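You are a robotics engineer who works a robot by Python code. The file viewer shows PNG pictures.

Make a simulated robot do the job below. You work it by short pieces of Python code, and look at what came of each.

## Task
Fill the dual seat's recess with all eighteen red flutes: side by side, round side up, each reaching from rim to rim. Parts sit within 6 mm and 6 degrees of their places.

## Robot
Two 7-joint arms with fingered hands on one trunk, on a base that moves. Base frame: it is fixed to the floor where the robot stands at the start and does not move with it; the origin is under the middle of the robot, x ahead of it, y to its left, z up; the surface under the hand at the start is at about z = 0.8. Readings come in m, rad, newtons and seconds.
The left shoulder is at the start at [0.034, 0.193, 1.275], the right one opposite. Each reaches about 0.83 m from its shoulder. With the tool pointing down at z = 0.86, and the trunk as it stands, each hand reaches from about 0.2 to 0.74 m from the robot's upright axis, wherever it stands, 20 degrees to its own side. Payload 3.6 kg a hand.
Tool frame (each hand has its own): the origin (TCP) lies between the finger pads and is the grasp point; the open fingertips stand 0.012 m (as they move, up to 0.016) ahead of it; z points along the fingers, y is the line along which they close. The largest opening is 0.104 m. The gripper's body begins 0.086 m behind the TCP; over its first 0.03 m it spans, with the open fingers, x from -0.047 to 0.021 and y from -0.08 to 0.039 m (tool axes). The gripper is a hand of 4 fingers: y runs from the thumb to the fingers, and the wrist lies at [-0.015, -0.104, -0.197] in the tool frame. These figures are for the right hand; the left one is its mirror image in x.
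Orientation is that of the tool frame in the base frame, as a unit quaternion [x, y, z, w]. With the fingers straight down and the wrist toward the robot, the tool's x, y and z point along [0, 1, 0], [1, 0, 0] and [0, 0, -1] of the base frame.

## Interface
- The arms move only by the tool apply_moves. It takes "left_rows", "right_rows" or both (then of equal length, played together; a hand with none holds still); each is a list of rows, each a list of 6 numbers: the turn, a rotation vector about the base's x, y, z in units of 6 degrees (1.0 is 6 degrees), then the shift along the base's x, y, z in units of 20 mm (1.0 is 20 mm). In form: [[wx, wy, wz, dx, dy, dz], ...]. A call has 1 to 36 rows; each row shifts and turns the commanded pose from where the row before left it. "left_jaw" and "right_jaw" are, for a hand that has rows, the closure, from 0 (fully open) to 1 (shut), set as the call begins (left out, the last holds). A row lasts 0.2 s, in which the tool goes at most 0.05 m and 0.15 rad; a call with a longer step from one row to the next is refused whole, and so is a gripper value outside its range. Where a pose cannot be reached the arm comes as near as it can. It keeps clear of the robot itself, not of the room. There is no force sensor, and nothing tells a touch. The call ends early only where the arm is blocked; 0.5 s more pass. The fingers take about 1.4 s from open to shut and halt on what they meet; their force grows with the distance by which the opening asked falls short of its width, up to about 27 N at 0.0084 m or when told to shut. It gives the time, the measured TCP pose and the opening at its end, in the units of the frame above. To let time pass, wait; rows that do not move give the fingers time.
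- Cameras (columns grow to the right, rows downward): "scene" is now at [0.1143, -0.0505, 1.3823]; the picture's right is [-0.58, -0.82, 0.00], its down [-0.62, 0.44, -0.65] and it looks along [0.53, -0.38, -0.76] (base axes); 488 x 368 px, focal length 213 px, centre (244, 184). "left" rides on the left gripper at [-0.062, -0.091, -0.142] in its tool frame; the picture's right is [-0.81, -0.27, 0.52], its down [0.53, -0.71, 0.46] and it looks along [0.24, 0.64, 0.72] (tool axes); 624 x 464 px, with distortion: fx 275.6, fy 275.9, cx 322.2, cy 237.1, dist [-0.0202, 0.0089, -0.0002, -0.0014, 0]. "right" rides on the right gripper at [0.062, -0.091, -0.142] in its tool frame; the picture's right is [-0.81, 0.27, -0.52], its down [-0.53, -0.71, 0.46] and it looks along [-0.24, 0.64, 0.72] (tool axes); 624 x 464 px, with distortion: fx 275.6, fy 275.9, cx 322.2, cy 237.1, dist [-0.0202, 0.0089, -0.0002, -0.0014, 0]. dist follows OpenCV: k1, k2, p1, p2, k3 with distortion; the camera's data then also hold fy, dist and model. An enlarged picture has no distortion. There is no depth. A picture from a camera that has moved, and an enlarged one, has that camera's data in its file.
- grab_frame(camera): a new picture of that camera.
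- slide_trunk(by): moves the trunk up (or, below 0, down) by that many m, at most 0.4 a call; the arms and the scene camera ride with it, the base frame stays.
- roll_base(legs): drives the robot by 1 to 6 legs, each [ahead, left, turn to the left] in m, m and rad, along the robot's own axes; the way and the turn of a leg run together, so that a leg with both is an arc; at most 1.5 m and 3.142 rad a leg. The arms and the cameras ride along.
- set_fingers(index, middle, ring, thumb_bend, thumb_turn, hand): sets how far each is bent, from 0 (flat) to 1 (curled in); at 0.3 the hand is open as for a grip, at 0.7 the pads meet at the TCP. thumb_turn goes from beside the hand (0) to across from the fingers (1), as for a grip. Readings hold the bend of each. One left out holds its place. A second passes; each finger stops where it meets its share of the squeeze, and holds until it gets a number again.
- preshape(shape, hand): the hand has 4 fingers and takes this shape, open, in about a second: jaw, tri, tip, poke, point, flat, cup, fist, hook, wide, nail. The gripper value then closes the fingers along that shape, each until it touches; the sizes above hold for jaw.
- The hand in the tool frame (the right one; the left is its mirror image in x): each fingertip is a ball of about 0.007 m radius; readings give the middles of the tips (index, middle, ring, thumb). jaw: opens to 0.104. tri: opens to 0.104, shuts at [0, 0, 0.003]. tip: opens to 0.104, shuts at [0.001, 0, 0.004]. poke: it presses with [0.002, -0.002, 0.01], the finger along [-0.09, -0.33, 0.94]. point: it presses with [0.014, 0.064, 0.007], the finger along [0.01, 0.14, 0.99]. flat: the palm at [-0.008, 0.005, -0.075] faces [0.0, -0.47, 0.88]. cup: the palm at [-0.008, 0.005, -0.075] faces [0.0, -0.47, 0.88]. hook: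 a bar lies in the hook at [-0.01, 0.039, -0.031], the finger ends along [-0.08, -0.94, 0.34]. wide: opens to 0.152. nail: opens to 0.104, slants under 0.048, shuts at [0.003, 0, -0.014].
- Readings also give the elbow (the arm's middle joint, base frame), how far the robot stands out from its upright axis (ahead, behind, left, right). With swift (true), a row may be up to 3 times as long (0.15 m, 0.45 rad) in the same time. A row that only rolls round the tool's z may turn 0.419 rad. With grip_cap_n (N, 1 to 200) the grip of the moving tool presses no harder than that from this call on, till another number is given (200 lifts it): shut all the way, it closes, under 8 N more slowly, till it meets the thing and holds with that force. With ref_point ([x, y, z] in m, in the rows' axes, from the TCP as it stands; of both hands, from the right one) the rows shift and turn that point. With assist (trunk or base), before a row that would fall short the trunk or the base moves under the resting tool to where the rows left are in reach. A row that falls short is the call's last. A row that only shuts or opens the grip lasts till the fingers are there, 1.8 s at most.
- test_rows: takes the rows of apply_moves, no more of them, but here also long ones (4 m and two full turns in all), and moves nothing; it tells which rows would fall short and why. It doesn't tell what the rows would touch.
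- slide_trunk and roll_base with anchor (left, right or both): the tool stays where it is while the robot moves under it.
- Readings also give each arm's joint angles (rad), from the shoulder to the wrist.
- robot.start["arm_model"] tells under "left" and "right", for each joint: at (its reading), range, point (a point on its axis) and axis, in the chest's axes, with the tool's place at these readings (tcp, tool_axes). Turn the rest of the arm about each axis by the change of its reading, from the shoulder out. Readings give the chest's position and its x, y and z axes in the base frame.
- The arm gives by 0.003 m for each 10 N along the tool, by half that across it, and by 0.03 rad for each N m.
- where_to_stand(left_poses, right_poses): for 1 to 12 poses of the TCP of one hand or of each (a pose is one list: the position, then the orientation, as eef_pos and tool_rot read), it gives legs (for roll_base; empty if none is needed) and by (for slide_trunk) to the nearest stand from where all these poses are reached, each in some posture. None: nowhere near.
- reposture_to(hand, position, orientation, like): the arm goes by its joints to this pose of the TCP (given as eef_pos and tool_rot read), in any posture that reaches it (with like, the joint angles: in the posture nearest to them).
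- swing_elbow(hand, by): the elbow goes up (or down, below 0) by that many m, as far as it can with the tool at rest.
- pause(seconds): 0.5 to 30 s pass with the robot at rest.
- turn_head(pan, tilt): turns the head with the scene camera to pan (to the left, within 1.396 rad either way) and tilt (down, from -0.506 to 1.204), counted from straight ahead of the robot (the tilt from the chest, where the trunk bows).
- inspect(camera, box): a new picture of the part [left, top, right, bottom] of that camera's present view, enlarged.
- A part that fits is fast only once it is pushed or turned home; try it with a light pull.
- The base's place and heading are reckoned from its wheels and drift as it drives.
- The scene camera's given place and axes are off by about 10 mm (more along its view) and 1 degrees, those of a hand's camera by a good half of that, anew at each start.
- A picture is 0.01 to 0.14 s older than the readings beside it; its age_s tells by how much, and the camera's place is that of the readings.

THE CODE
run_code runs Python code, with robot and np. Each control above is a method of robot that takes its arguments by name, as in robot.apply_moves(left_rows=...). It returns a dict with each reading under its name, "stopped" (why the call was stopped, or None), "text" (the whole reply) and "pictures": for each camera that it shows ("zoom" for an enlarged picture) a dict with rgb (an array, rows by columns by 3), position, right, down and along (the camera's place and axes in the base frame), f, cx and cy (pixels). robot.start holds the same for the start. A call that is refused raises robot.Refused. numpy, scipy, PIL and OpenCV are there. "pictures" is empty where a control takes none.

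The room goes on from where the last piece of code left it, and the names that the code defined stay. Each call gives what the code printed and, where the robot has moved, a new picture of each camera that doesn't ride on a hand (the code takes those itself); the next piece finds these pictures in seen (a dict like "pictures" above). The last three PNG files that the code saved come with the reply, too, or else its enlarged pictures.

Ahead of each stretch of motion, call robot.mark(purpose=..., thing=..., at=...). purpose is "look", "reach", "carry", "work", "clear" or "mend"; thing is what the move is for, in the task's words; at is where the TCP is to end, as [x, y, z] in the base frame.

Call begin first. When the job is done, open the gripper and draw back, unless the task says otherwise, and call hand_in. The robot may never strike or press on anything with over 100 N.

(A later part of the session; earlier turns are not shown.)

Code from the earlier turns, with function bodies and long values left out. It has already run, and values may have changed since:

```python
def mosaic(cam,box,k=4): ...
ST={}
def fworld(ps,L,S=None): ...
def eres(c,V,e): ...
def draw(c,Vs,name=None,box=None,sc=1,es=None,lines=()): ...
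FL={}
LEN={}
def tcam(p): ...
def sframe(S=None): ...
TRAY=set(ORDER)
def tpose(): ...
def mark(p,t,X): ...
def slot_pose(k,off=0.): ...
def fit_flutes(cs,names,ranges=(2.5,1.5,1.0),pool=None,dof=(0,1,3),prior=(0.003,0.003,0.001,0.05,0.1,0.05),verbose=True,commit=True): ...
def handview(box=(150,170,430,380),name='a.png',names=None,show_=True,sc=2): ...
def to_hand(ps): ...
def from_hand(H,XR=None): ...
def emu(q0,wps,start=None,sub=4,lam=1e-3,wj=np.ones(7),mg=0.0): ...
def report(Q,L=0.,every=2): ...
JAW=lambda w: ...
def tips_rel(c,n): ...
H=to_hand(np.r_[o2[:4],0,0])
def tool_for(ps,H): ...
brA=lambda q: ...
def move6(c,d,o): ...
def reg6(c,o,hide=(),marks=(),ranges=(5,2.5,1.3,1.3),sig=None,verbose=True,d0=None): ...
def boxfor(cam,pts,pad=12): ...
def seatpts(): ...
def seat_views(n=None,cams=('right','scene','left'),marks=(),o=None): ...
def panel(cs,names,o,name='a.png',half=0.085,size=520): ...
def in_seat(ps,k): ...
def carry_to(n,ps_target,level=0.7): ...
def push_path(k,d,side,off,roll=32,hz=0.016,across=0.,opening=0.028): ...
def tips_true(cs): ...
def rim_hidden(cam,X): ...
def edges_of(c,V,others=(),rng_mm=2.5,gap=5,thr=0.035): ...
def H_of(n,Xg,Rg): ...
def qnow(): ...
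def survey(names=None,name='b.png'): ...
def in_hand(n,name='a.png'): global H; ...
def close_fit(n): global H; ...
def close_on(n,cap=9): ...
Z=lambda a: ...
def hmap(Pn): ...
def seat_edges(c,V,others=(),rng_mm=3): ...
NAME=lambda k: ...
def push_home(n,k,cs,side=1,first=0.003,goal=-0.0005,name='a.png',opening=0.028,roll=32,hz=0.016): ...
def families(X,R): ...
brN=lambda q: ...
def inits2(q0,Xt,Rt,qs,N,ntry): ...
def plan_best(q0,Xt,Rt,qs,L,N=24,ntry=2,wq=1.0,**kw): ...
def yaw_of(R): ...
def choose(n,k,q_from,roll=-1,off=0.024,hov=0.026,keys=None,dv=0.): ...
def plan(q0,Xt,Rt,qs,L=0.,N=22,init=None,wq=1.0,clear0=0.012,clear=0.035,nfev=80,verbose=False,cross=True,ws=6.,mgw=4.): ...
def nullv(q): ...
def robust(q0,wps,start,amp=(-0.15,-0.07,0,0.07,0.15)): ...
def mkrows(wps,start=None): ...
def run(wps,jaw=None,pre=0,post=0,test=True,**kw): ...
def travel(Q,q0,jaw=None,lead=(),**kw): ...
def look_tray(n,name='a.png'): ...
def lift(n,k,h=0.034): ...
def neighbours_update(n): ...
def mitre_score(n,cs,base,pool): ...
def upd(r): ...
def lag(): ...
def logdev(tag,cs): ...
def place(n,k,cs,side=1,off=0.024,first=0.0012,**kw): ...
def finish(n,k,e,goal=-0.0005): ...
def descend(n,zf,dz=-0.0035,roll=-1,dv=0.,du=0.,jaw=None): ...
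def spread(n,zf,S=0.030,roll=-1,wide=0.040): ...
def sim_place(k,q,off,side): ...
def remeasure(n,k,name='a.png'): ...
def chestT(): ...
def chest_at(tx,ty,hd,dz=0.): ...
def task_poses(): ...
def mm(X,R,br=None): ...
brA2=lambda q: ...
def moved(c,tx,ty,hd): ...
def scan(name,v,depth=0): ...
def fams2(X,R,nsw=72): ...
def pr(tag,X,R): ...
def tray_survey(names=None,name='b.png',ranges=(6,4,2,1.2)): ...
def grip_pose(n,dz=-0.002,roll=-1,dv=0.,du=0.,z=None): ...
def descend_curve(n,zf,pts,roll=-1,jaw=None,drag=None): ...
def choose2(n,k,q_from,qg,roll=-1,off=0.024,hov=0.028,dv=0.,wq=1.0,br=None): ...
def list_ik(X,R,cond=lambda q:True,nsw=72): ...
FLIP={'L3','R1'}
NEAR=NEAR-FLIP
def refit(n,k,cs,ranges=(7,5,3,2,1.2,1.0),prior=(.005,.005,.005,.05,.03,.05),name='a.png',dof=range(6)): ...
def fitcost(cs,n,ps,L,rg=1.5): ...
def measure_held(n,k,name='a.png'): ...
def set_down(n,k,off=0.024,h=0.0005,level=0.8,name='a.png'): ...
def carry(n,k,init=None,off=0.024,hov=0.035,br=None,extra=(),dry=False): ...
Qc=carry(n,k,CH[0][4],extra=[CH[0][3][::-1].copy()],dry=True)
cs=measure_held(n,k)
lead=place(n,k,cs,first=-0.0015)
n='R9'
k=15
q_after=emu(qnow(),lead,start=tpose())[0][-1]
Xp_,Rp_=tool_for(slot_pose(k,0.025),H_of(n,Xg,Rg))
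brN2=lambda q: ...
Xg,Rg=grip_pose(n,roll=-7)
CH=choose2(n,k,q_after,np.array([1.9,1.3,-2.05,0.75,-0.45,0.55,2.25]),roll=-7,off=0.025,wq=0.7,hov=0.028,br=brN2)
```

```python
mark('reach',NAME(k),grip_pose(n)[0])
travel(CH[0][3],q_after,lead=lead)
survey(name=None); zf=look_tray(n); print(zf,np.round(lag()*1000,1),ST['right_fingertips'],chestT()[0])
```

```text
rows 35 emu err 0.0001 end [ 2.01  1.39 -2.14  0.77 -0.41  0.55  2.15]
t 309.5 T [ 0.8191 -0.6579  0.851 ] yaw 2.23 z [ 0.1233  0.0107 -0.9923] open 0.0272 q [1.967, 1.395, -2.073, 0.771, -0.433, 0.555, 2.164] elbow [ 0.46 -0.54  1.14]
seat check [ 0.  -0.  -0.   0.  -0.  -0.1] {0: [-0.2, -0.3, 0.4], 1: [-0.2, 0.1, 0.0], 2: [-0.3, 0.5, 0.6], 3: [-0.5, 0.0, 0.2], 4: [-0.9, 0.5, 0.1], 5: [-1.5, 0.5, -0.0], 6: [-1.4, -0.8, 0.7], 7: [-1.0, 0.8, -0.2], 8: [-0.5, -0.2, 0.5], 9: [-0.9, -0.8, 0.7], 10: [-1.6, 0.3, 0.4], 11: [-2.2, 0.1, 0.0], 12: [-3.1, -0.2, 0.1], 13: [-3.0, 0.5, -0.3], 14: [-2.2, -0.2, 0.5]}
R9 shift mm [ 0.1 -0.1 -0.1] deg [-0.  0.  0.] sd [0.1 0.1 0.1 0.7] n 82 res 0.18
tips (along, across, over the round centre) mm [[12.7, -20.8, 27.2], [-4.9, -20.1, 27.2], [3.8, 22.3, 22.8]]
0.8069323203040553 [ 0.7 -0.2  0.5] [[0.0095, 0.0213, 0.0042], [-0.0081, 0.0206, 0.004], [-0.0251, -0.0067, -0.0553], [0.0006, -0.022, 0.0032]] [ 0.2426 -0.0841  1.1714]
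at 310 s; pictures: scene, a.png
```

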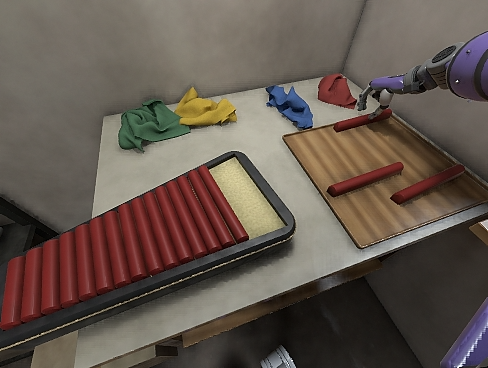

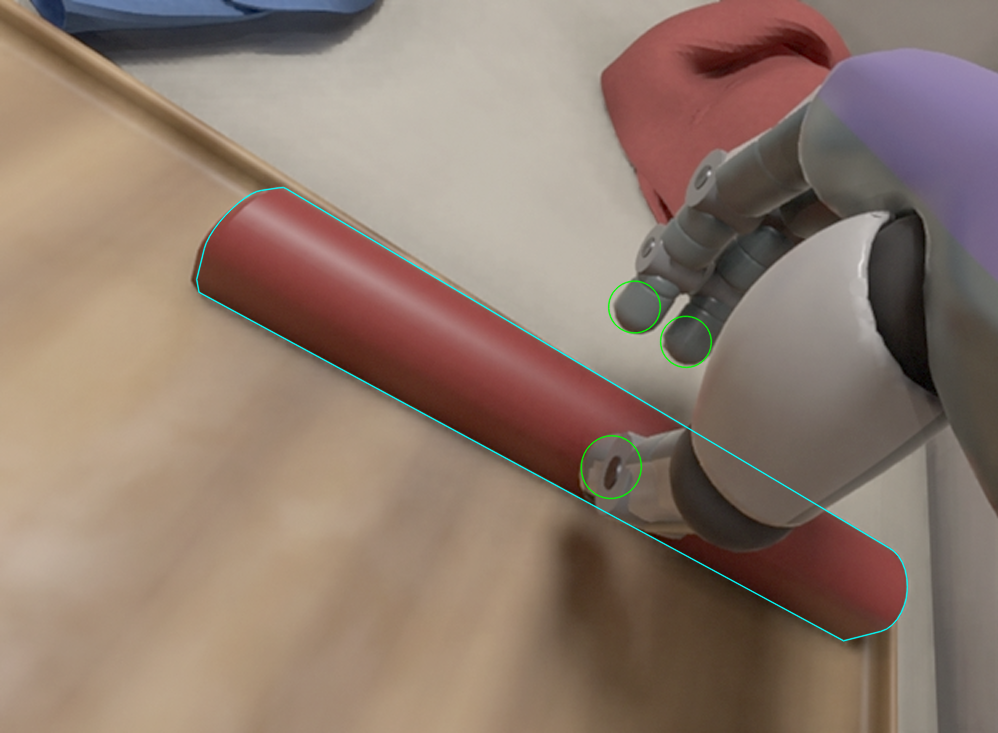

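```python
dz=descend(n,zf,dz=-0.004,roll=-7)
```

```text
t 310.8 T [ 0.8216 -0.6594  0.822 ] yaw 2.45 z [ 0.1261  0.0044 -0.992 ] open 0.0279 q [1.794, 1.328, -2.004, 0.67, -0.244, 0.552, 2.021] elbow [ 0.48 -0.53  1.12]
R9 shift mm [ 0.6  0.3 -0.8] deg [-0.01  0.    0.  ] sd [0.3 0.2 0.3 0.9] n 65 res 0.12
tips (along, across, over the round centre) mm [[9.3, -21.6, -1.0], [-9.0, -21.3, -0.8], [0.2, 21.4, -5.5]]
dz -2.5 lag [-1.1 -1.7 -0.6]
at 311 s; pictures: scene, 1677_zoom.png
```

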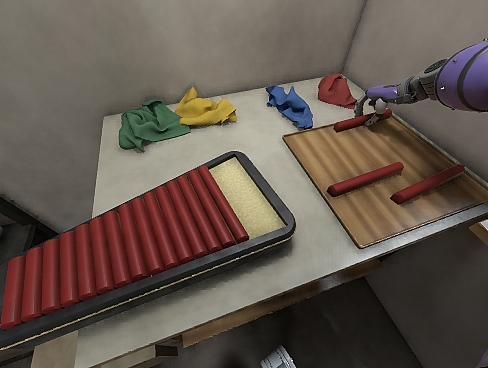

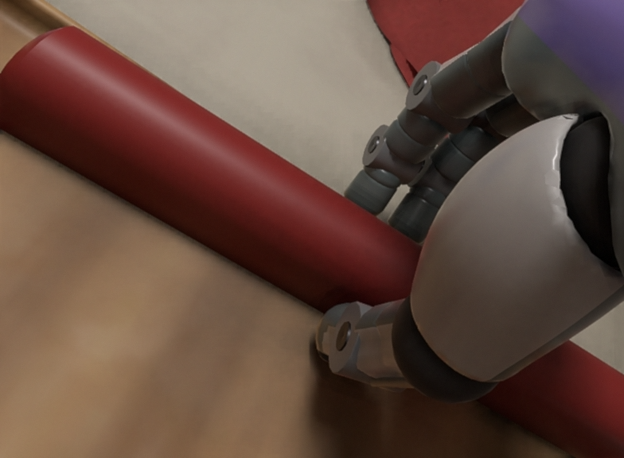

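```python
close_on(n); lift(n,k)
BIAS=np.array([0.0005,0,0]); Qc=carry(n,k,CH[0][4],off=0.025,br=brN2,dry=True); report(Qc,LEN[n],every=3); print(np.degrees(FL[n][3:]),np.degrees(from_hand(H)[3:]))
```

```text
t 312.1 T [ 0.8221 -0.6602  0.824 ] yaw 2.21 z [ 0.1245  0.0052 -0.9922] open 0.0219 q [1.791, 1.326, -2.002, 0.667, -0.239, 0.552, 2.018] elbow [ 0.48 -0.53  1.12]
R9 shift mm [-3.5 -1.5  3.8] deg [0.02 0.   0.  ] sd [0.5 0.2 0.5 1.3] n 51 res 0.2
tips (along, across, over the round centre) mm [[8.8, -21.1, -2.1], [-6.8, -20.3, -3.7], [0.6, 14.7, -5.5]]
t 313.5 T [ 0.8202 -0.6602  0.8559] yaw 2.45 z [ 0.1207  0.0032 -0.9927] open 0.0203 q [1.986, 1.398, -2.068, 0.77, -0.482, 0.565, 2.19] elbow [ 0.46 -0.54  1.14]
R9 shift mm [ 1.9  0.6 -3.5] deg [-0.09 -0.75 -0.3 ] sd [ 0.2  0.2  0.3  3.2 12.5  4.3] n 79 res 0.17
in hand [-0.     -0.0013  0.0176] opening 0.0203
carry cost [np.float64(2.2), np.float64(2.2)] rows 13
0 [ 0.818 -0.625  0.859] yaw 8 z [ 0.08  0.03 -1.  ] clr 0.017 q [ 2.06  1.42 -2.08  0.87 -0.59  0.61  2.23] el [ 0.46 -0.54  1.15]
3 [ 0.806 -0.554  0.87 ] yaw 22 z [ 0.02  0.02 -1.  ] clr 0.024 q [ 2.2   1.47 -2.09  1.12 -0.87  0.7   2.32] el [ 0.44 -0.55  1.16]
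6 [ 0.788 -0.496  0.88 ] yaw 34 z [ 0.    0.01 -1.  ] clr 0.034 q [ 2.27  1.52 -2.07  1.32 -1.    0.77  2.33] el [ 0.43 -0.55  1.16]
9 [ 0.767 -0.44   0.889] yaw 47 z [ 0.    0.01 -1.  ] clr 0.047 q [ 2.29  1.53 -2.05  1.48 -1.04  0.83  2.28] el [ 0.43 -0.56  1.16]
12 [ 0.745 -0.385  0.898] yaw 59 z [ 0.    0.01 -1.  ] clr 0.057 q [ 2.31  1.52 -2.04  1.62 -1.04  0.88  2.22] el [ 0.43 -0.55  1.16]
15 [ 0.72  -0.33   0.908] yaw 71 z [-0.    0.03 -1.  ] clr 0.055 q [ 2.32  1.49 -2.03  1.74 -1.02  0.92  2.17] el [ 0.44 -0.55  1.16]
18 [ 0.692 -0.275  0.916] yaw 82 z [-0.02  0.05 -1.  ] clr 0.028 q [ 2.32  1.43 -2.02  1.84 -0.99  0.93  2.12] el [ 0.46 -0.54  1.17]
21 [ 0.663 -0.219  0.91 ] yaw -267 z [-0.01  0.08 -1.  ] clr 0.019 q [ 2.28  1.34 -2.02  1.94 -0.96  0.88  2.05] el [ 0.48 -0.53  1.17]
23 [ 0.642 -0.181  0.904] yaw -260 z [-0.02  0.11 -0.99] clr 0.013 q [ 2.24  1.27 -2.02  1.98 -0.93  0.83  1.99] el [ 0.5  -0.51  1.17]
[181.2705  -0.5204  -0.1595] [181.2705  -0.5204  -0.1595]
at 313 s; pictures: scene, b.png
```

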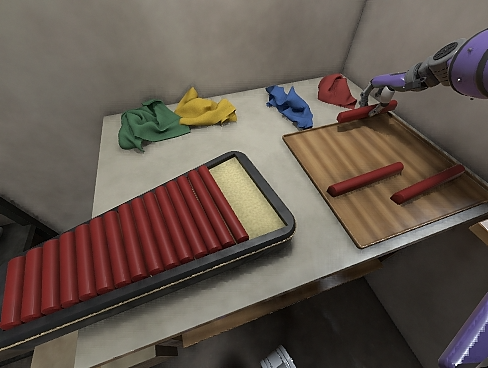

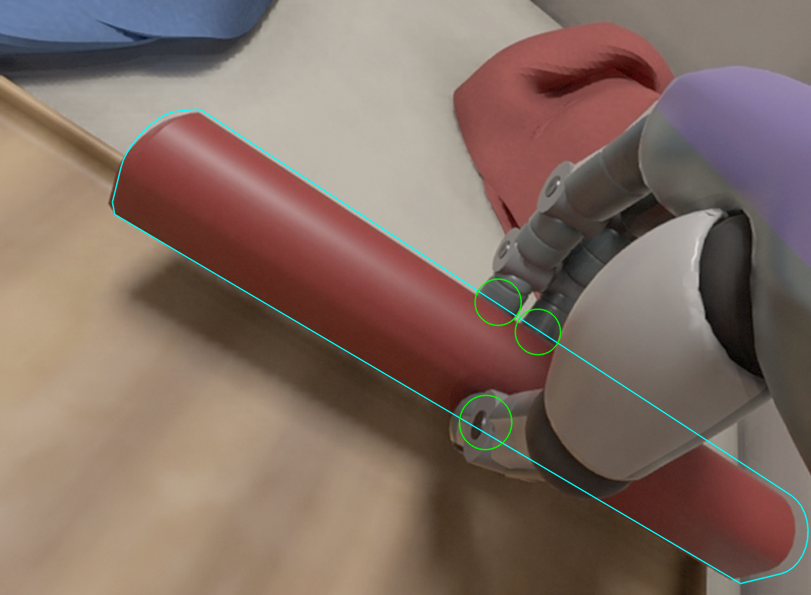

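```python
p,c=handview(box=(80,130,470,410),show_=False); F0=FL[n].copy(); L0=LEN[n]
csn=tcam(mosaic('scene',boxfor('scene',fworld(FL[n],LEN[n]),pad=10),6))
def fc(cs,ps,L,rg=2.0):
    V=fworld(ps,L); out=[]
    for c_ in cs:
        e_=edges_of(c_,V,[],rg); out.append((len(e_['I']),round(float(np.sqrt(np.mean(np.minimum(eres(c_,V,e_)**2,4)))),2)) if e_ else (0,))
    return out
best=None
for flip in (0,1):
    for dL in (-0.0067,0,0.0067):
        LEN[n]=L0+dL; FL[n]=F0.copy()
        if flip: FL[n][3]-=np.pi; FL[n][4:]*=-1
        for _ in range(2): fit_flutes([c],[n],pool=[n],dof=range(6),ranges=(8,5,3,2,1.2),prior=(.005,.005,.005,.05,.15,.05),verbose=False)
        print(flip,dL,np.round((FL[n]-F0)[:3]*1000,1),np.degrees(FL[n][3:]).round(1),fc([c,csn],FL[n],LEN[n]))
        if flip==0 and dL==0: best=FL[n].copy()
LEN[n]=L0; FL[n]=best
draw(c,[fworld(FL[n],LEN[n])],'a.png',sc=1.6); draw(csn,[fworld(FL[n],LEN[n])],'b.png',sc=2)
```

```text
0 -0.0067 [-1.8  2.3  4.3] [181.2  -8.6  -0.1] [(92, 0.82), (69, 1.61)]
0 0 [-0.   0.3  0.1] [181.2  -0.9  -0.1] [(92, 0.7), (70, 1.89)]
0 0.0067 [ 1.2 -1.7 -3. ] [181.8   5.4  -0.7] [(87, 0.63), (39, 1.93)]
1 -0.0067 [-1.8  0.6  4.5] [1.3 9.3 0.4] [(82, 0.84), (67, 1.62)]
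1 0 [-1.3  2.1  3.4] [1.4 7.7 0.4] [(81, 0.92), (79, 1.79)]
1 0.0067 [ 0.   0.5 -0.1] [1.2 0.4 0.1] [(80, 0.69), (63, 1.97)]
at 313 s; pictures: a.png, b.png
```

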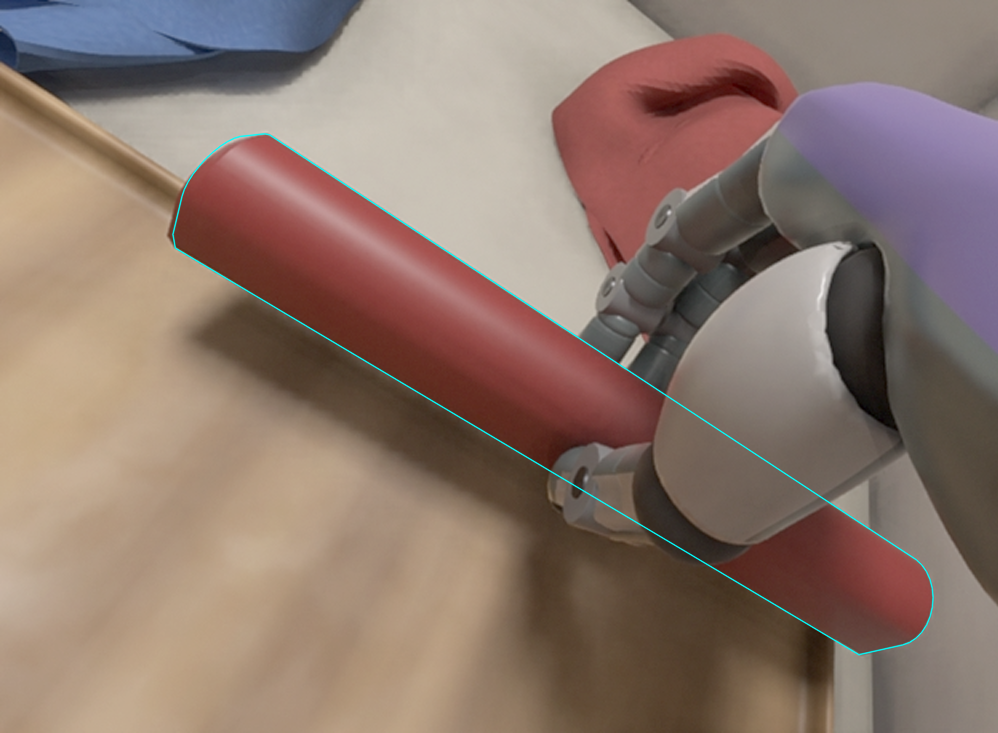

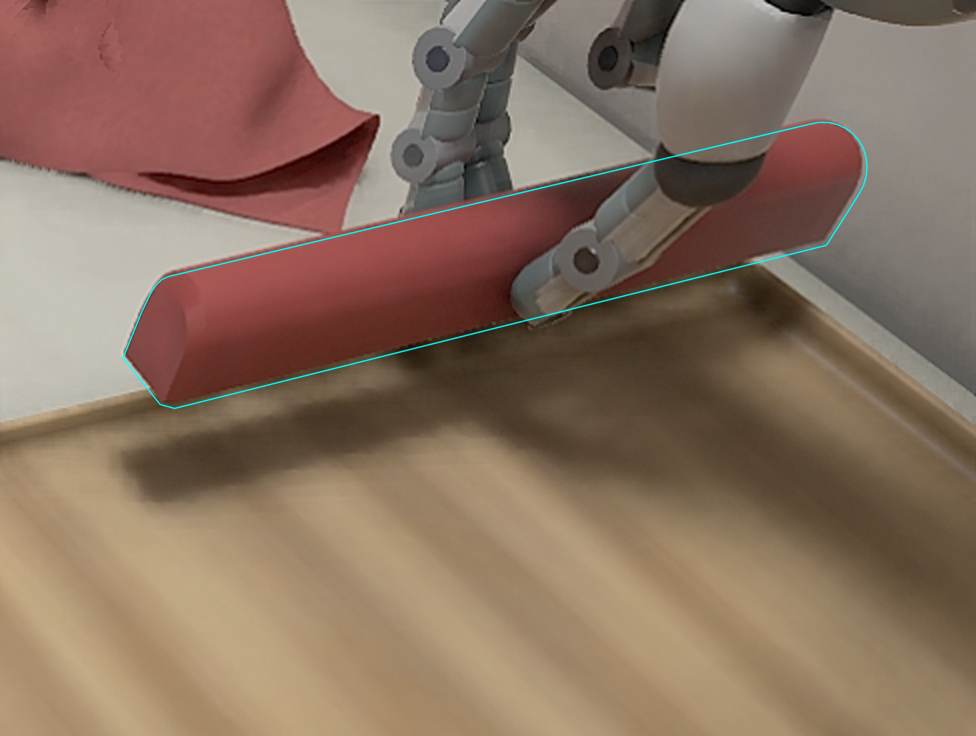

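```python
H=to_hand(FL[n])
travel(Qc,qnow())
cs=measure_held(n,k); print(np.round(lag()*1000,1))
```

```text
rows 13 emu err 0.0001 end [ 2.24  1.27 -2.02  1.98 -0.93  0.83  1.99]
t 316.5 T [ 0.6422 -0.18    0.9035] yaw -259.53 z [-0.0106  0.1072 -0.9942] open 0.0208 q [2.222, 1.265, -1.995, 1.984, -0.949, 0.834, 2.007] elbow [ 0.5  -0.52  1.17]
right reg mm/mrad [-0.1  1.4 -1.2 -1.8 -1.1  0.8] n 152 res 0.1
scene reg mm/mrad [ 0.1  0.1 -0.  -0.   0.  -0.2] n 100 res 0.07
left reg mm/mrad [ 1.   0.1  0.  -0.   0.4  0.1] n 51 res 0.1
R9 shift mm [ 0.4 -1.6  2.2] deg [-0.38 -0.22  0.73] sd [0.1 0.1 0.1 0.6 6.9 0.8] n 173 res 0.43
R9 shift mm [-0.1 -0.1  0. ] deg [-0.02  0.23 -0.01] sd [0.1 0.1 0.1 0.6 7.  0.8] n 166 res 0.42
slot 15 [24.3  1.1 35.5 -0.9 -0.1  1. ] tips [[-19.6, -9.0, 13.0], [-19.3, 8.8, 14.2], [15.6, 0.4, 10.8]]
[ 0.4 -2.3 -0.1]
at 317 s; pictures: scene, a.png
```

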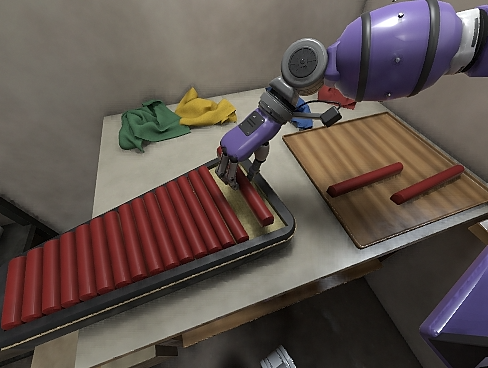

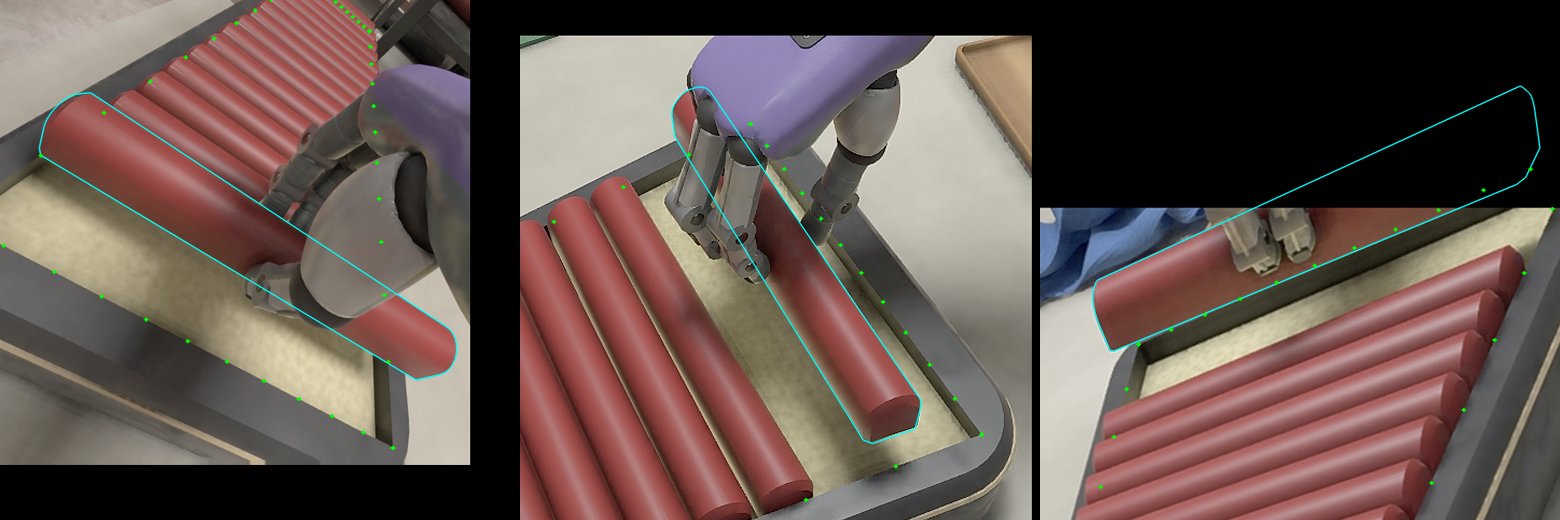

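```python
cs=set_down(n,k,off=0.026,name=None); e=in_seat(FL[n],k); assert abs(e[2])<2.5 and abs(e[5])<2,'not down'
e,cs=push_home(n,k,cs,side=-1,first=-0.001,roll=27,hz=0.018)
```

```text
t 317.6 T [ 0.6406 -0.1836  0.8695] yaw -258.54 z [-0.0323  0.1071 -0.9937] open 0.0208 q [2.128, 1.234, -2.004, 1.929, -0.923, 0.798, 1.913] elbow [ 0.51 -0.51  1.16]
right reg mm/mrad [ 0.1  1.7 -0.1  0.1 -2.6 -0.4] n 164 res 0.22
scene reg mm/mrad [ 0.   0.1 -0.  -0.   0.  -0. ] n 80 res 0.06
left reg mm/mrad [0. 0. 0. 0. 0. 0.] n 0 res 0.0
R9 shift mm [-0.9 -1.1  0.1] deg [-0.03 -0.44  0.04] sd [0.1 0.1 0.1 0.7 9.1 0.9] n 120 res 0.26
R9 shift mm [ 0.2  0.2 -0.1] deg [ 0.02 -0.34 -0.02] sd [0.1 0.1 0.1 0.7 9.5 1. ] n 111 res 0.27
slot 15 [26.8 -0.9  0.6 -0.  -0.8  0. ] tips [[-19.0, -9.4, 15.3], [-19.1, 8.4, 16.2], [16.0, 0.6, 12.7]]
t 320.1 T [ 0.6398 -0.1608  0.8811] yaw -260.11 z [-0.0737  0.4464 -0.8918] open 0.027 q [1.878, 1.278, -1.841, 1.838, -0.424, 0.787, 1.414] elbow [ 0.49 -0.51  1.13]
right reg mm/mrad [-0.4  0.2  0.3 -2.2 -1.6  1.2] n 133 res 0.11
scene reg mm/mrad [ 0.   0.1 -0.  -0.   0.  -0.1] n 80 res 0.05
left reg mm/mrad [0. 0. 0. 0. 0. 0.] n 0 res 0.0
R9 shift mm [ 0.  -3.6  0. ] deg [0.07 0.   0.  ] sd [0.1 0.1 0.8] n 126 res 0.5
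pushed 15 [ 2.5 -0.6  0.   0.1  0.   0. ] tips [[-18.5, -5.0, 36.1], [-18.1, 11.0, 35.7], [20.7, 2.5, 17.0]]
at 320 s; pictures: scene, a.png
```

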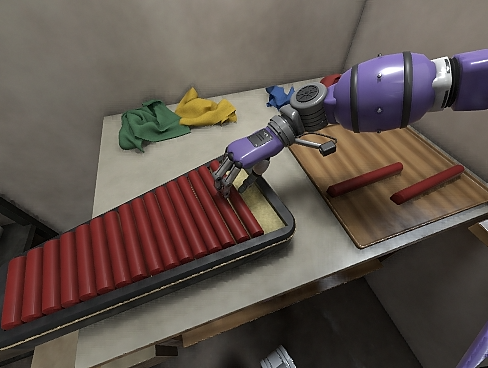

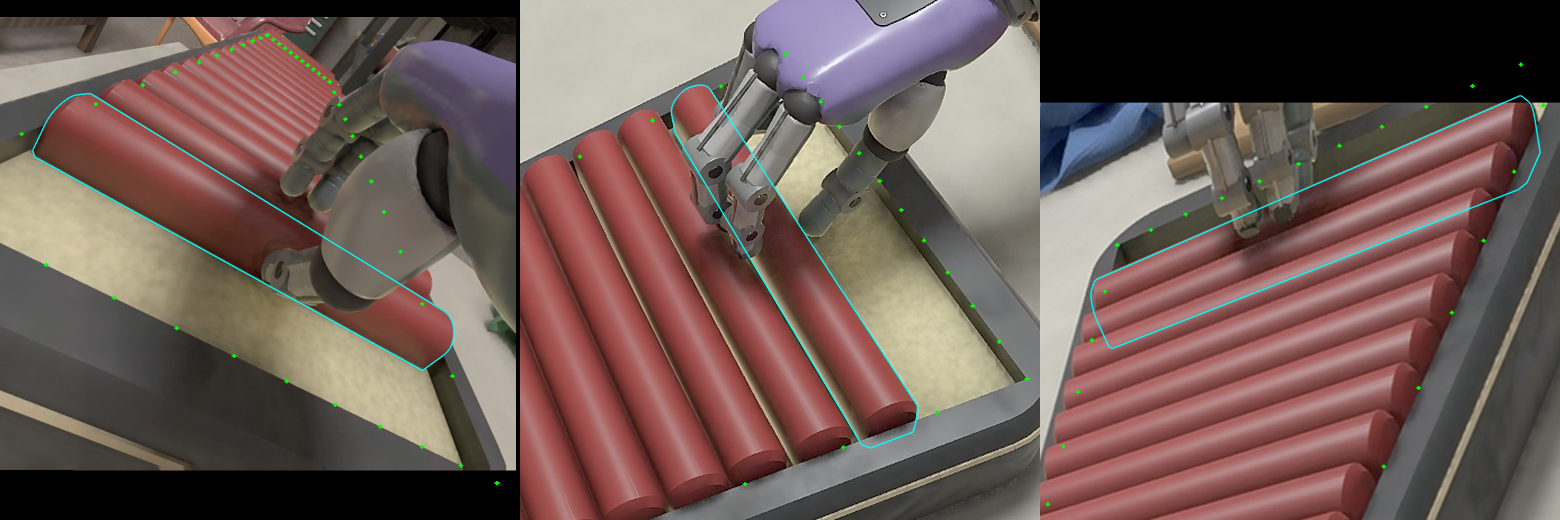

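```python
X_,R_=tpose(); o,ds,ns=sframe()
run([(X_-ds*0.0056+[0,0,0.001],R_)])
FL[n]=slot_pose(k,-0.0025); e,cs=remeasure(n,k)
```

```text
t 320.8 T [ 0.639  -0.155   0.8823] yaw -260.11 z [-0.0732  0.4447 -0.8927] open 0.027 q [1.881, 1.271, -1.84, 1.847, -0.431, 0.773, 1.426] elbow [ 0.49 -0.51  1.13]
right reg mm/mrad [ 0.6  1.9  0.  -1.7 -0.7 -0.1] n 147 res 0.11
scene reg mm/mrad [ 0.   0.  -0.1 -0.   0.1  0.1] n 79 res 0.05
left reg mm/mrad [0. 0. 0. 0. 0. 0.] n 0 res 0.0
R9 shift mm [-0.6 -0.1  0. ] deg [0.82 0.   0.  ] sd [0.1 0.1 0.8] n 137 res 0.63
now 15 [-2.5 -0.6  0.   0.8  0.   0. ] tips [[-20.7, -3.6, 36.9], [-20.4, 12.4, 36.6], [18.5, 3.9, 17.9]]
at 321 s; pictures: scene, a.png
```

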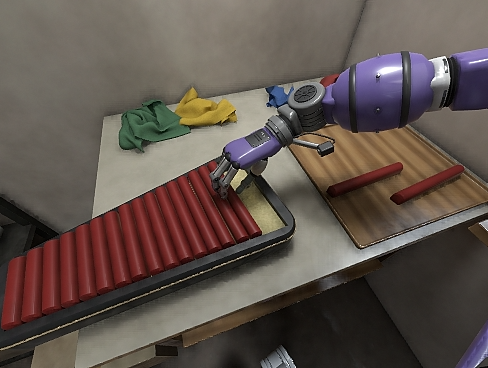

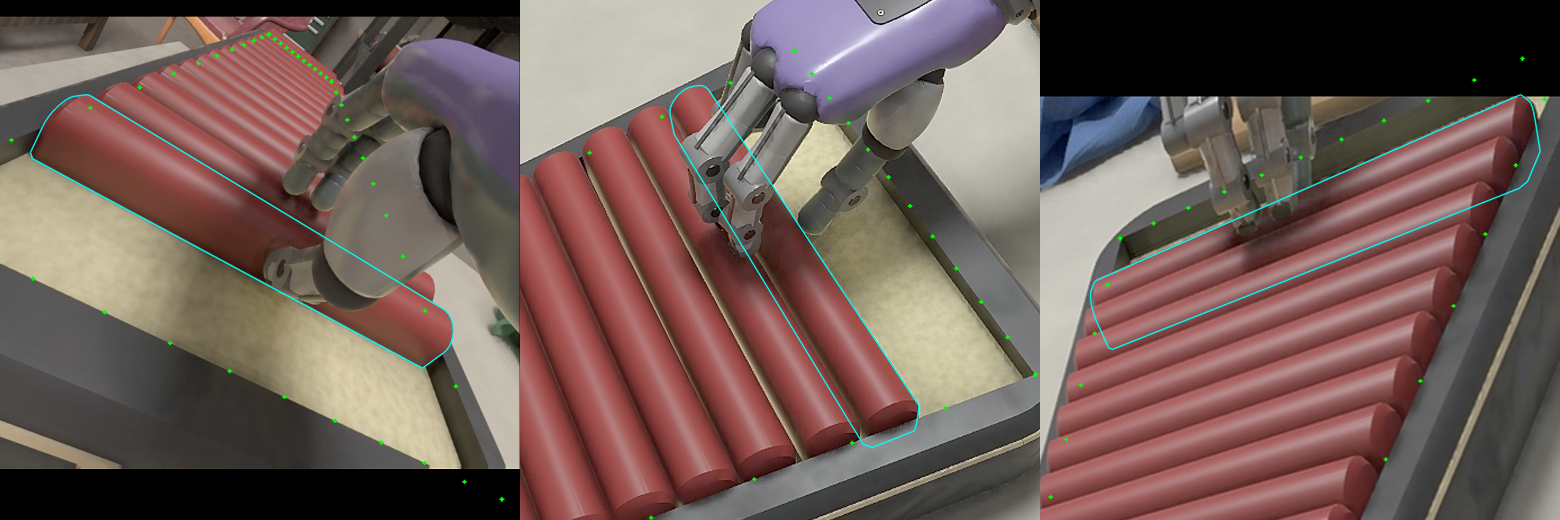

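```python
lead=finish(n,k,e)
FLIP|={'L4','R2'}; NEAR|={'L4','R2'}
n='L4'; k=16
q_after=emu(qnow(),lead,start=tpose())[0][-1]
Xg,Rg=grip_pose(n); list_ik(Xg,Rg,lambda q:q[0]>1.2 and q[5]>0,nsw=72)
CH=choose2(n,k,q_after,np.array([2.25,1.45,-2.3,1.55,-1.35,1.68,0.33]),roll=-1,off=0.018,wq=0.7,hov=0.028,br=brN2)
report(CH[0][3],every=3); report(CH[0][4],LEN[n],every=3)
```

```text
wrist dist 0.482
[ 2.38  1.36 -2.43  1.48 -1.28  1.67  0.23] 0.13 [ 0.47 -0.53  1.17]
[ 2.15  1.4  -2.14  1.48 -1.34  1.72  0.24] 0.28 [ 0.46 -0.54  1.15]
[ 1.81  1.42 -1.74  1.48 -1.4   1.78  0.26] 0.22 [ 0.46 -0.54  1.14]
[ 1.43  1.42 -1.3   1.48 -1.46  1.85  0.27] 0.16 [ 0.45 -0.54  1.12]
cost 1.6 1.1 rows 12 11 turn -79 hover [ 2.14  1.45 -2.02  1.53 -1.37  1.83  0.27] pick [ 2.08  1.41 -2.05  1.49 -1.35  1.74  0.25] m 0.27 place [ 2.23  1.28 -1.97  1.99 -1.05  0.9   2.11]
0 [ 0.645 -0.17   0.903] yaw -254 z [-0.12  0.35 -0.93] clr 0.011 q [ 2.    1.24 -1.85  1.79 -0.55  0.94  1.56] el [ 0.51 -0.51  1.14]
3 [ 0.652 -0.197  0.912] yaw -242 z [-0.09  0.17 -0.98] clr 0.035 q [ 2.12  1.18 -1.88  1.75 -0.72  1.15  1.61] el [ 0.52 -0.5   1.16]
6 [ 0.651 -0.237  0.911] yaw -232 z [-0.05  0.06 -1.  ] clr 0.034 q [ 2.16  1.2  -1.89  1.73 -0.82  1.31  1.51] el [ 0.52 -0.5   1.17]
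9 [ 0.647 -0.281  0.904] yaw -222 z [-0.02  0.01 -1.  ] clr 0.05 q [ 2.18  1.23 -1.91  1.7  -0.89  1.45  1.34] el [ 0.51 -0.51  1.17]
12 [ 0.643 -0.327  0.896] yaw -212 z [-0. -0. -1.] clr 0.07 q [ 2.18  1.27 -1.92  1.66 -0.96  1.58  1.14] el [ 0.5  -0.51  1.16]
15 [ 0.637 -0.373  0.888] yaw -202 z [-0.   -0.01 -1.  ] clr 0.046 q [ 2.17  1.3  -1.94  1.62 -1.04  1.69  0.92] el [ 0.49 -0.52  1.16]
18 [ 0.63  -0.42   0.878] yaw -193 z [-0.01 -0.01 -1.  ] clr 0.03 q [ 2.16  1.34 -1.97  1.57 -1.14  1.78  0.69] el [ 0.48 -0.53  1.16]
21 [ 0.618 -0.47   0.861] yaw -184 z [-0.01 -0.01 -1.  ] clr 0.013 q [ 2.15  1.4  -2.    1.55 -1.27  1.81  0.44] el [ 0.46 -0.54  1.16]
23 [ 0.607 -0.505  0.851] yaw -177 z [-0.02 -0.   -1.  ] clr 0.003 q [ 2.14  1.45 -2.02  1.53 -1.37  1.83  0.27] el [ 0.45 -0.54  1.15]
0 [ 0.611 -0.495  0.857] yaw -181 z [-0.01  0.   -1.  ] clr -0.005 q [ 2.15  1.44 -2.01  1.53 -1.32  1.82  0.34] el [ 0.45 -0.54  1.15]
3 [ 0.624 -0.458  0.865] yaw -191 z [-0.01  0.01 -1.  ] clr 0.003 q [ 2.15  1.39 -1.99  1.51 -1.19  1.79  0.54] el [ 0.47 -0.54  1.16]
6 [ 0.636 -0.419  0.88 ] yaw -201 z [-0.02  0.01 -1.  ] clr 0.018 q [ 2.17  1.34 -1.97  1.51 -1.07  1.76  0.75] el [ 0.48 -0.53  1.16]
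9 [ 0.648 -0.38   0.897] yaw -211 z [-0.03  0.02 -1.  ] clr 0.035 q [ 2.19  1.31 -1.95  1.53 -0.97  1.7   0.96] el [ 0.49 -0.52  1.16]
12 [ 0.658 -0.341  0.912] yaw -221 z [-0.03  0.02 -1.  ] clr 0.031 q [ 2.21  1.29 -1.93  1.57 -0.89  1.6   1.18] el [ 0.49 -0.52  1.17]
15 [ 0.662 -0.3    0.92 ] yaw -231 z [-0.02  0.02 -1.  ] clr 0.029 q [ 2.23  1.28 -1.92  1.65 -0.86  1.46  1.4 ] el [ 0.5  -0.52  1.17]
18 [ 0.658 -0.26   0.918] yaw -241 z [-0.01  0.02 -1.  ] clr 0.028 q [ 2.23  1.28 -1.92  1.78 -0.89  1.26  1.64] el [ 0.5  -0.52  1.17]
21 [ 0.651 -0.223  0.91 ] yaw -253 z [-0.01  0.01 -1.  ] clr 0.019 q [ 2.23  1.28 -1.95  1.91 -0.97  1.05  1.91] el [ 0.5  -0.52  1.17]
23 [ 0.644 -0.199  0.903] yaw -260 z [-0.    0.02 -1.  ] clr 0.012 q [ 2.23  1.28 -1.97  1.99 -1.05  0.9   2.11] el [ 0.5  -0.52  1.17]
at 321 s; pictures: none, as the robot has not moved
```

```python
mark('reach',NAME(k),grip_pose(n)[0])
travel(CH[0][3],q_after,lead=lead,jaw=JAW(0.033))
survey(name='b.png'); zf=look_tray(n); print(zf,np.round(lag()*1000,1),ST['right_fingertips'])
```

```text
rows 14 emu err 0.0 end [ 2.12  1.45 -2.    1.53 -1.37  1.83  0.27]
t 324.0 T [ 0.605  -0.5039  0.8513] yaw -177.42 z [-0.0189  0.0002 -0.9998] open 0.0313 q [2.093, 1.452, -1.972, 1.534, -1.367, 1.833, 0.281] elbow [ 0.45 -0.54  1.15]
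seat check [ 0.1 -0.   0.  -0.  -0.  -0.1] {0: [-0.2, -0.3, 0.4], 1: [-0.3, 0.0, 0.0], 2: [-0.4, 0.5, 0.6], 3: [-0.5, -0.0, 0.3], 4: [-1.0, 0.5, 0.1], 5: [-1.6, 0.5, 0.0], 6: [-1.5, -0.8, 0.6], 7: [-1.0, 0.8, -0.3], 8: [-0.5, -0.2, 0.5], 9: [-1.0, -0.9, 0.6], 10: [-1.6, 0.3, 0.4], 11: [-2.2, 0.1, -0.1], 12: [-3.1, -0.2, 0.2], 13: [-3.0, 0.5, -0.2], 14: [-2.3, -0.2, 0.6], 15: [-2.3, -0.6, 0.9]}
L4 shift mm [-0.6  0.1 -1.4] deg [-0.06  0.    0.  ] sd [0.1 0.1 0.1 0.6] n 80 res 0.3
tips (along, across, over the round centre) mm [[5.0, -28.7, 26.9], [-12.7, -27.1, 26.5], [-3.8, 20.0, 26.9]]
0.8056201296990584 [ 0.8 -0.7 -0.1] [[0.0085, 0.0246, 0.0038], [-0.0092, 0.023, 0.0042], [-0.0243, -0.0066, -0.0567], [-0.0005, -0.0241, 0.0029]]
at 324 s; pictures: scene, b.png, a.png
```

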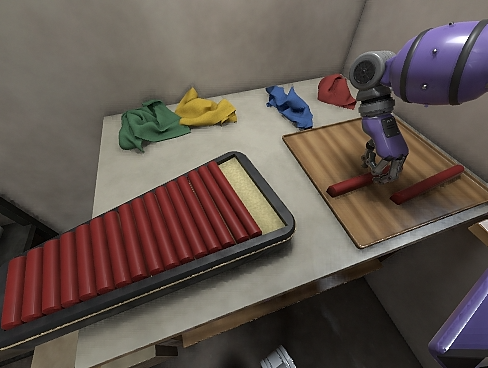

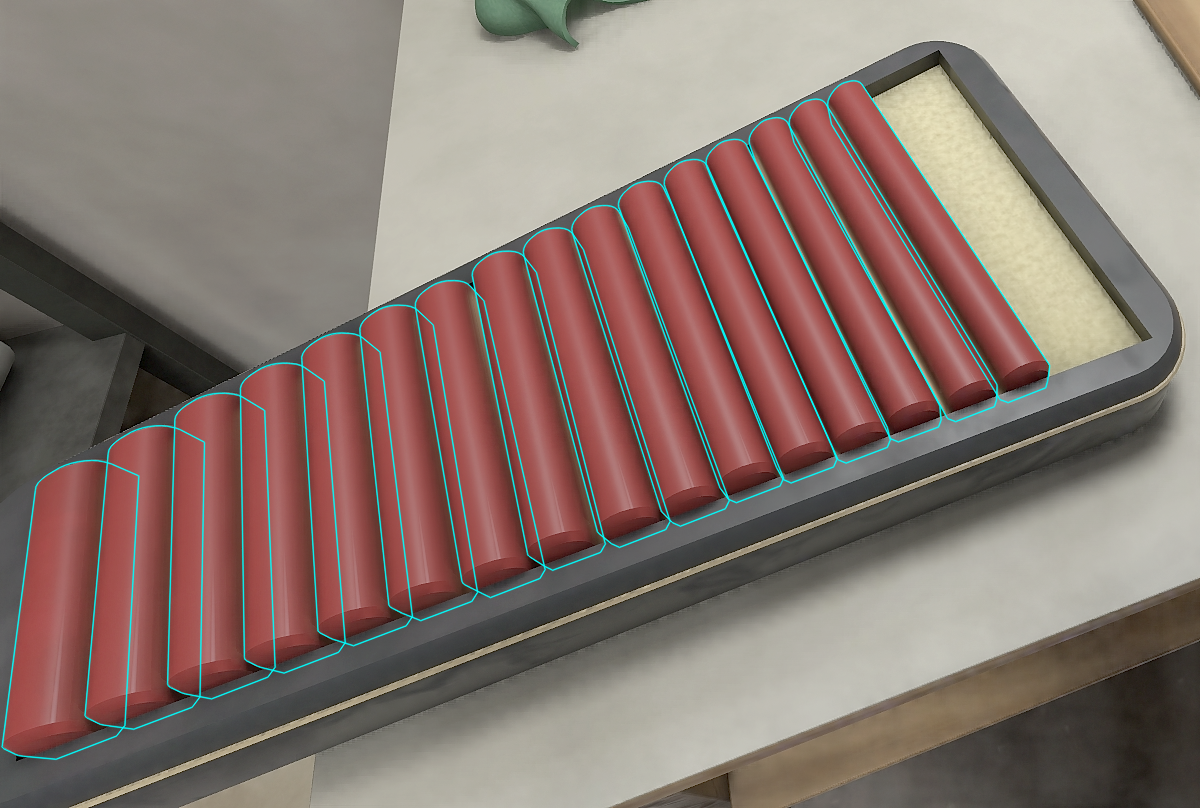

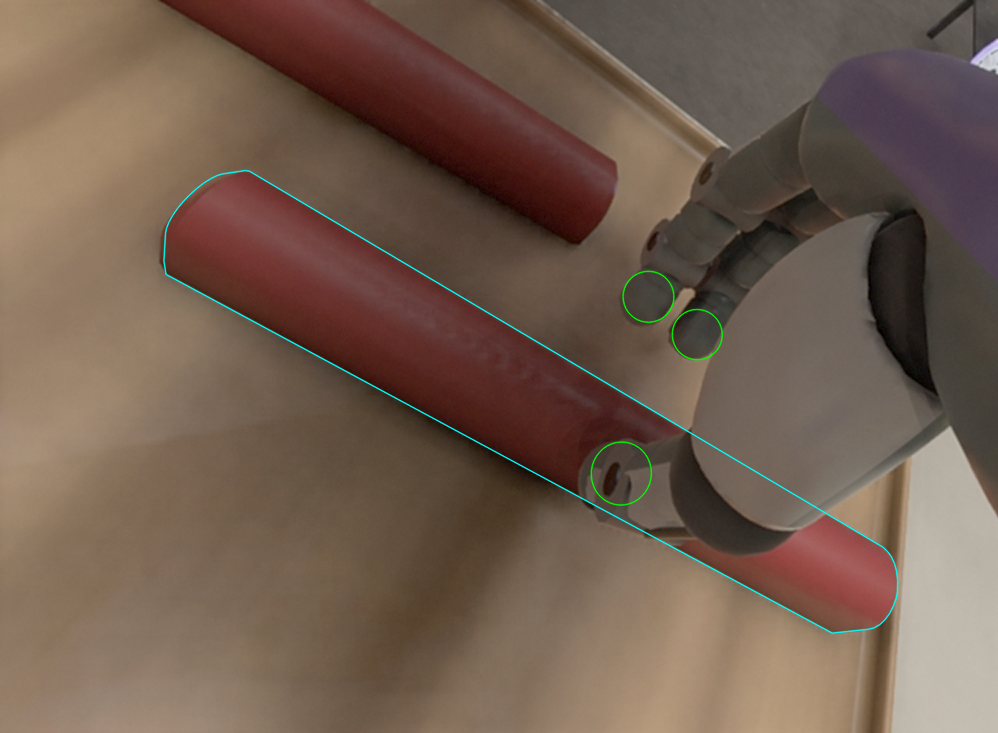

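```python
dz=descend(n,zf,dz=-0.003)
assert dz<-0.001
def in_hand(n,name='a.png'):
    global H
    FL[n]=from_hand(H); TRAY.discard(n)
    p,c=handview(box=(80,130,470,410),show_=False); o2=fit_flutes([c],[n],pool=[n],dof=range(6),ranges=(5,3,2,1.2),prior=(.003,.003,.002,.05,.02,.03))[n]; H=to_hand(o2); print('in hand',H[0],'opening',ST['right_opening'])
    if name: draw(c,[fworld(o2,LEN[n])],name,sc=1.3)
    assert ST['right_opening']>0.012,'slipped'
close_on(n); lift(n,k)
BIAS=np.array([0.0,0,0]); carry(n,k,CH[0][4],off=0.018,br=brN2,hov=0.033)
cs=measure_held(n,k); print(np.round(lag()*1000,1))
```

```text
t 325.1 T [ 0.6092 -0.5067  0.8222] yaw -176.85 z [-0.0182 -0.0026 -0.9998] open 0.0313 q [2.091, 1.396, -2.079, 1.468, -1.349, 1.733, 0.236] elbow [ 0.46 -0.54  1.15]
L4 shift mm [0.5 0.3 0.7] deg [0. 0. 0.] sd [0.2 0.2 0.4 0.8] n 62 res 0.19
tips (along, across, over the round centre) mm [[8.7, -24.3, -2.9], [-9.0, -22.8, -3.4], [-0.6, 24.3, -2.9]]
dz -2.6 lag [-0.3 -0.3 -0.2]
t 326.4 T [ 0.6091 -0.5068  0.8222] yaw -177.01 z [-0.0182 -0.0026 -0.9998] open 0.0208 q [2.091, 1.396, -2.079, 1.468, -1.349, 1.733, 0.237] elbow [ 0.46 -0.54  1.15]
L4 shift mm [0.3 0.2 0.6] deg [0.02 0.   0.  ] sd [0.3 0.2 0.4 0.9] n 56 res 0.22
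tips (along, across, over the round centre) mm [[8.1, -19.7, -3.0], [-8.5, -19.2, -4.4], [0.0, 16.1, -3.7]]
t 327.5 T [ 0.6083 -0.5077  0.8556] yaw -177.01 z [-0.0182 -0.0026 -0.9998] open 0.0206 q [2.15, 1.443, -2.025, 1.518, -1.367, 1.84, 0.264] elbow [ 0.45 -0.55  1.15]
L4 shift mm [-0.4  1.8 -0.3] deg [-0.15 -0.29  0.36] sd [ 0.1  0.2  0.3  2.9 11.5  4.7] n 72 res 0.16
in hand [-0.0017 -0.0009  0.0155] opening 0.0206
carry cost [np.float64(1.1), np.float64(1.1)] rows 11
rows 11 emu err 0.0001 end [ 2.22  1.27 -1.97  1.99 -1.06  0.9   2.11]
t 330.3 T [ 0.6426 -0.1988  0.9009] yaw -260.28 z [-0.017   0.0159 -0.9997] open 0.0206 q [2.217, 1.271, -1.972, 1.984, -1.049, 0.902, 2.108] elbow [ 0.5  -0.51  1.17]
right reg mm/mrad [-0.   1.2 -0.9 -1.  -2.7  0.3] n 122 res 0.16
scene reg mm/mrad [ 0.  -0.1 -0.  -0.   0.   0. ] n 21 res 0.09
left reg mm/mrad [0. 0. 0. 0. 0. 0.] n 0 res 0.0
L4 shift mm [-2.3  0.2  1.2] deg [0.14 0.02 0.11] sd [0.1 0.1 0.1 0.5 6.4 0.8] n 176 res 0.38
L4 shift mm [0.1 0.  0. ] deg [ 0.    0.13 -0.04] sd [0.1 0.1 0.1 0.6 6.9 0.9] n 150 res 0.29
slot 16 [15.8 -2.2 34.1 -0.5 -0.1 -0.3] tips [[-17.2, -6.9, 11.1], [-18.1, 9.1, 10.0], [17.1, 0.3, 10.8]]
[ 0.7  0.3 -0.4]
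at 330 s; pictures: scene, b.png, a.png
```

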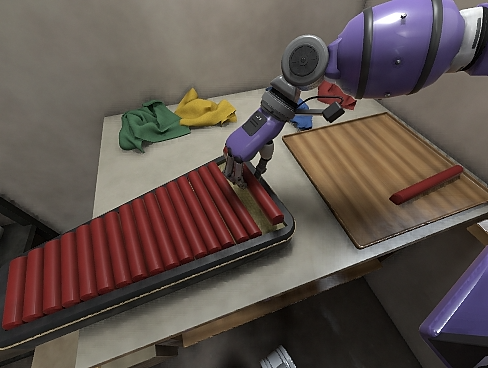

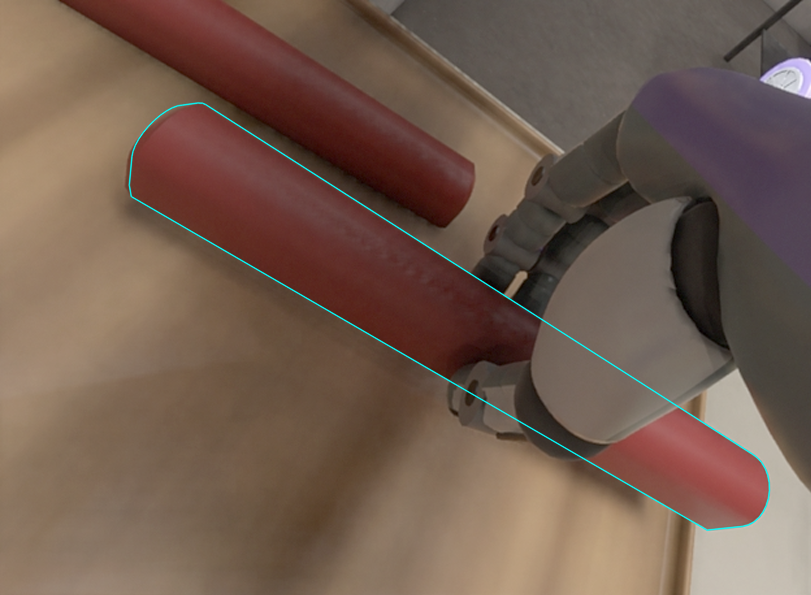

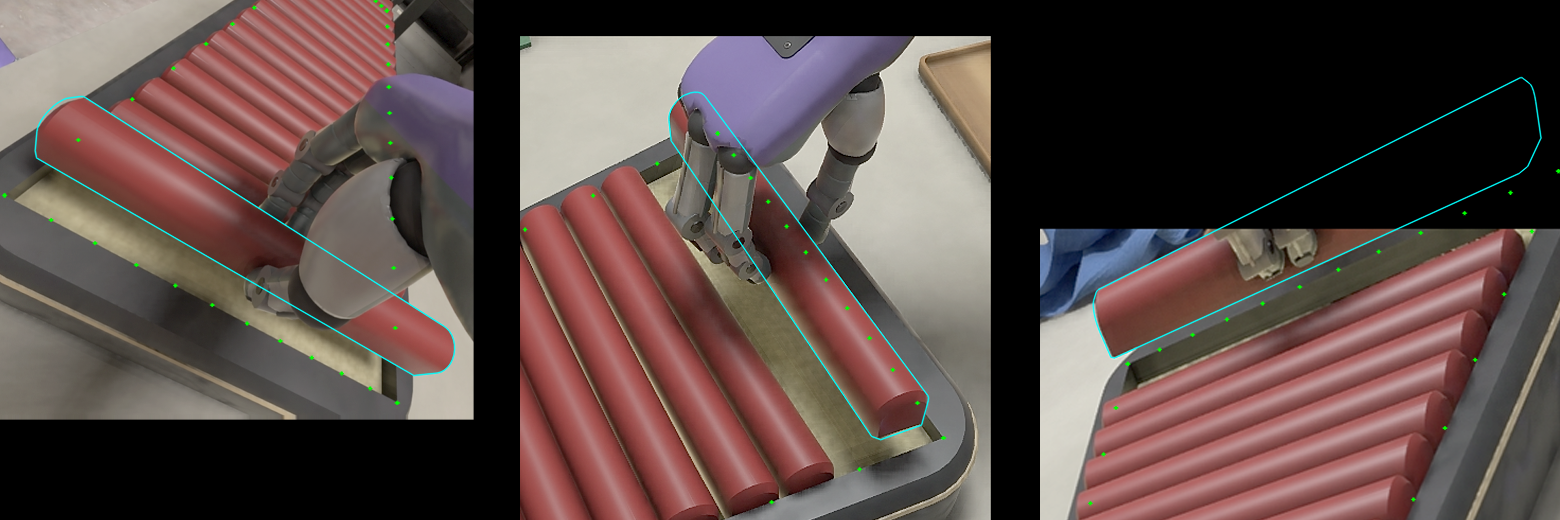

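```python
cs=set_down(n,k,off=0.0175,h=0.0112); print(np.round(lag()*1000,1))
```

```text
t 331.1 T [ 0.6465 -0.2003  0.8781] yaw -259.7 z [-0.0072  0.0104 -0.9999] open 0.0206 q [2.159, 1.253, -1.981, 1.955, -1.059, 0.86, 2.054] elbow [ 0.5  -0.51  1.17]
right reg mm/mrad [-0.4  1.5 -0.4 -0.6 -2.2 -1. ] n 122 res 0.17
scene reg mm/mrad [ 0.   0.1 -0.  -0.   0.  -0. ] n 17 res 0.09
left reg mm/mrad [0. 0. 0. 0. 0. 0.] n 0 res 0.0
L4 shift mm [ 0.2 -0.7 -0.3] deg [0.07 0.02 0.13] sd [0.1 0.1 0.1 0.6 7.5 0.9] n 129 res 0.21
L4 shift mm [-0. -0.  0.] deg [ 0.01 -0.02 -0.01] sd [0.1 0.1 0.1 0.6 7.6 0.9] n 123 res 0.19
slot 16 [18.3  0.1 10.9  0.1  0.   0.1] tips [[-17.8, -6.1, 11.9], [-18.9, 9.9, 10.9], [16.4, 1.5, 11.9]]
[-0.8  0.1 -0.7]
at 331 s; pictures: scene, a.png
```

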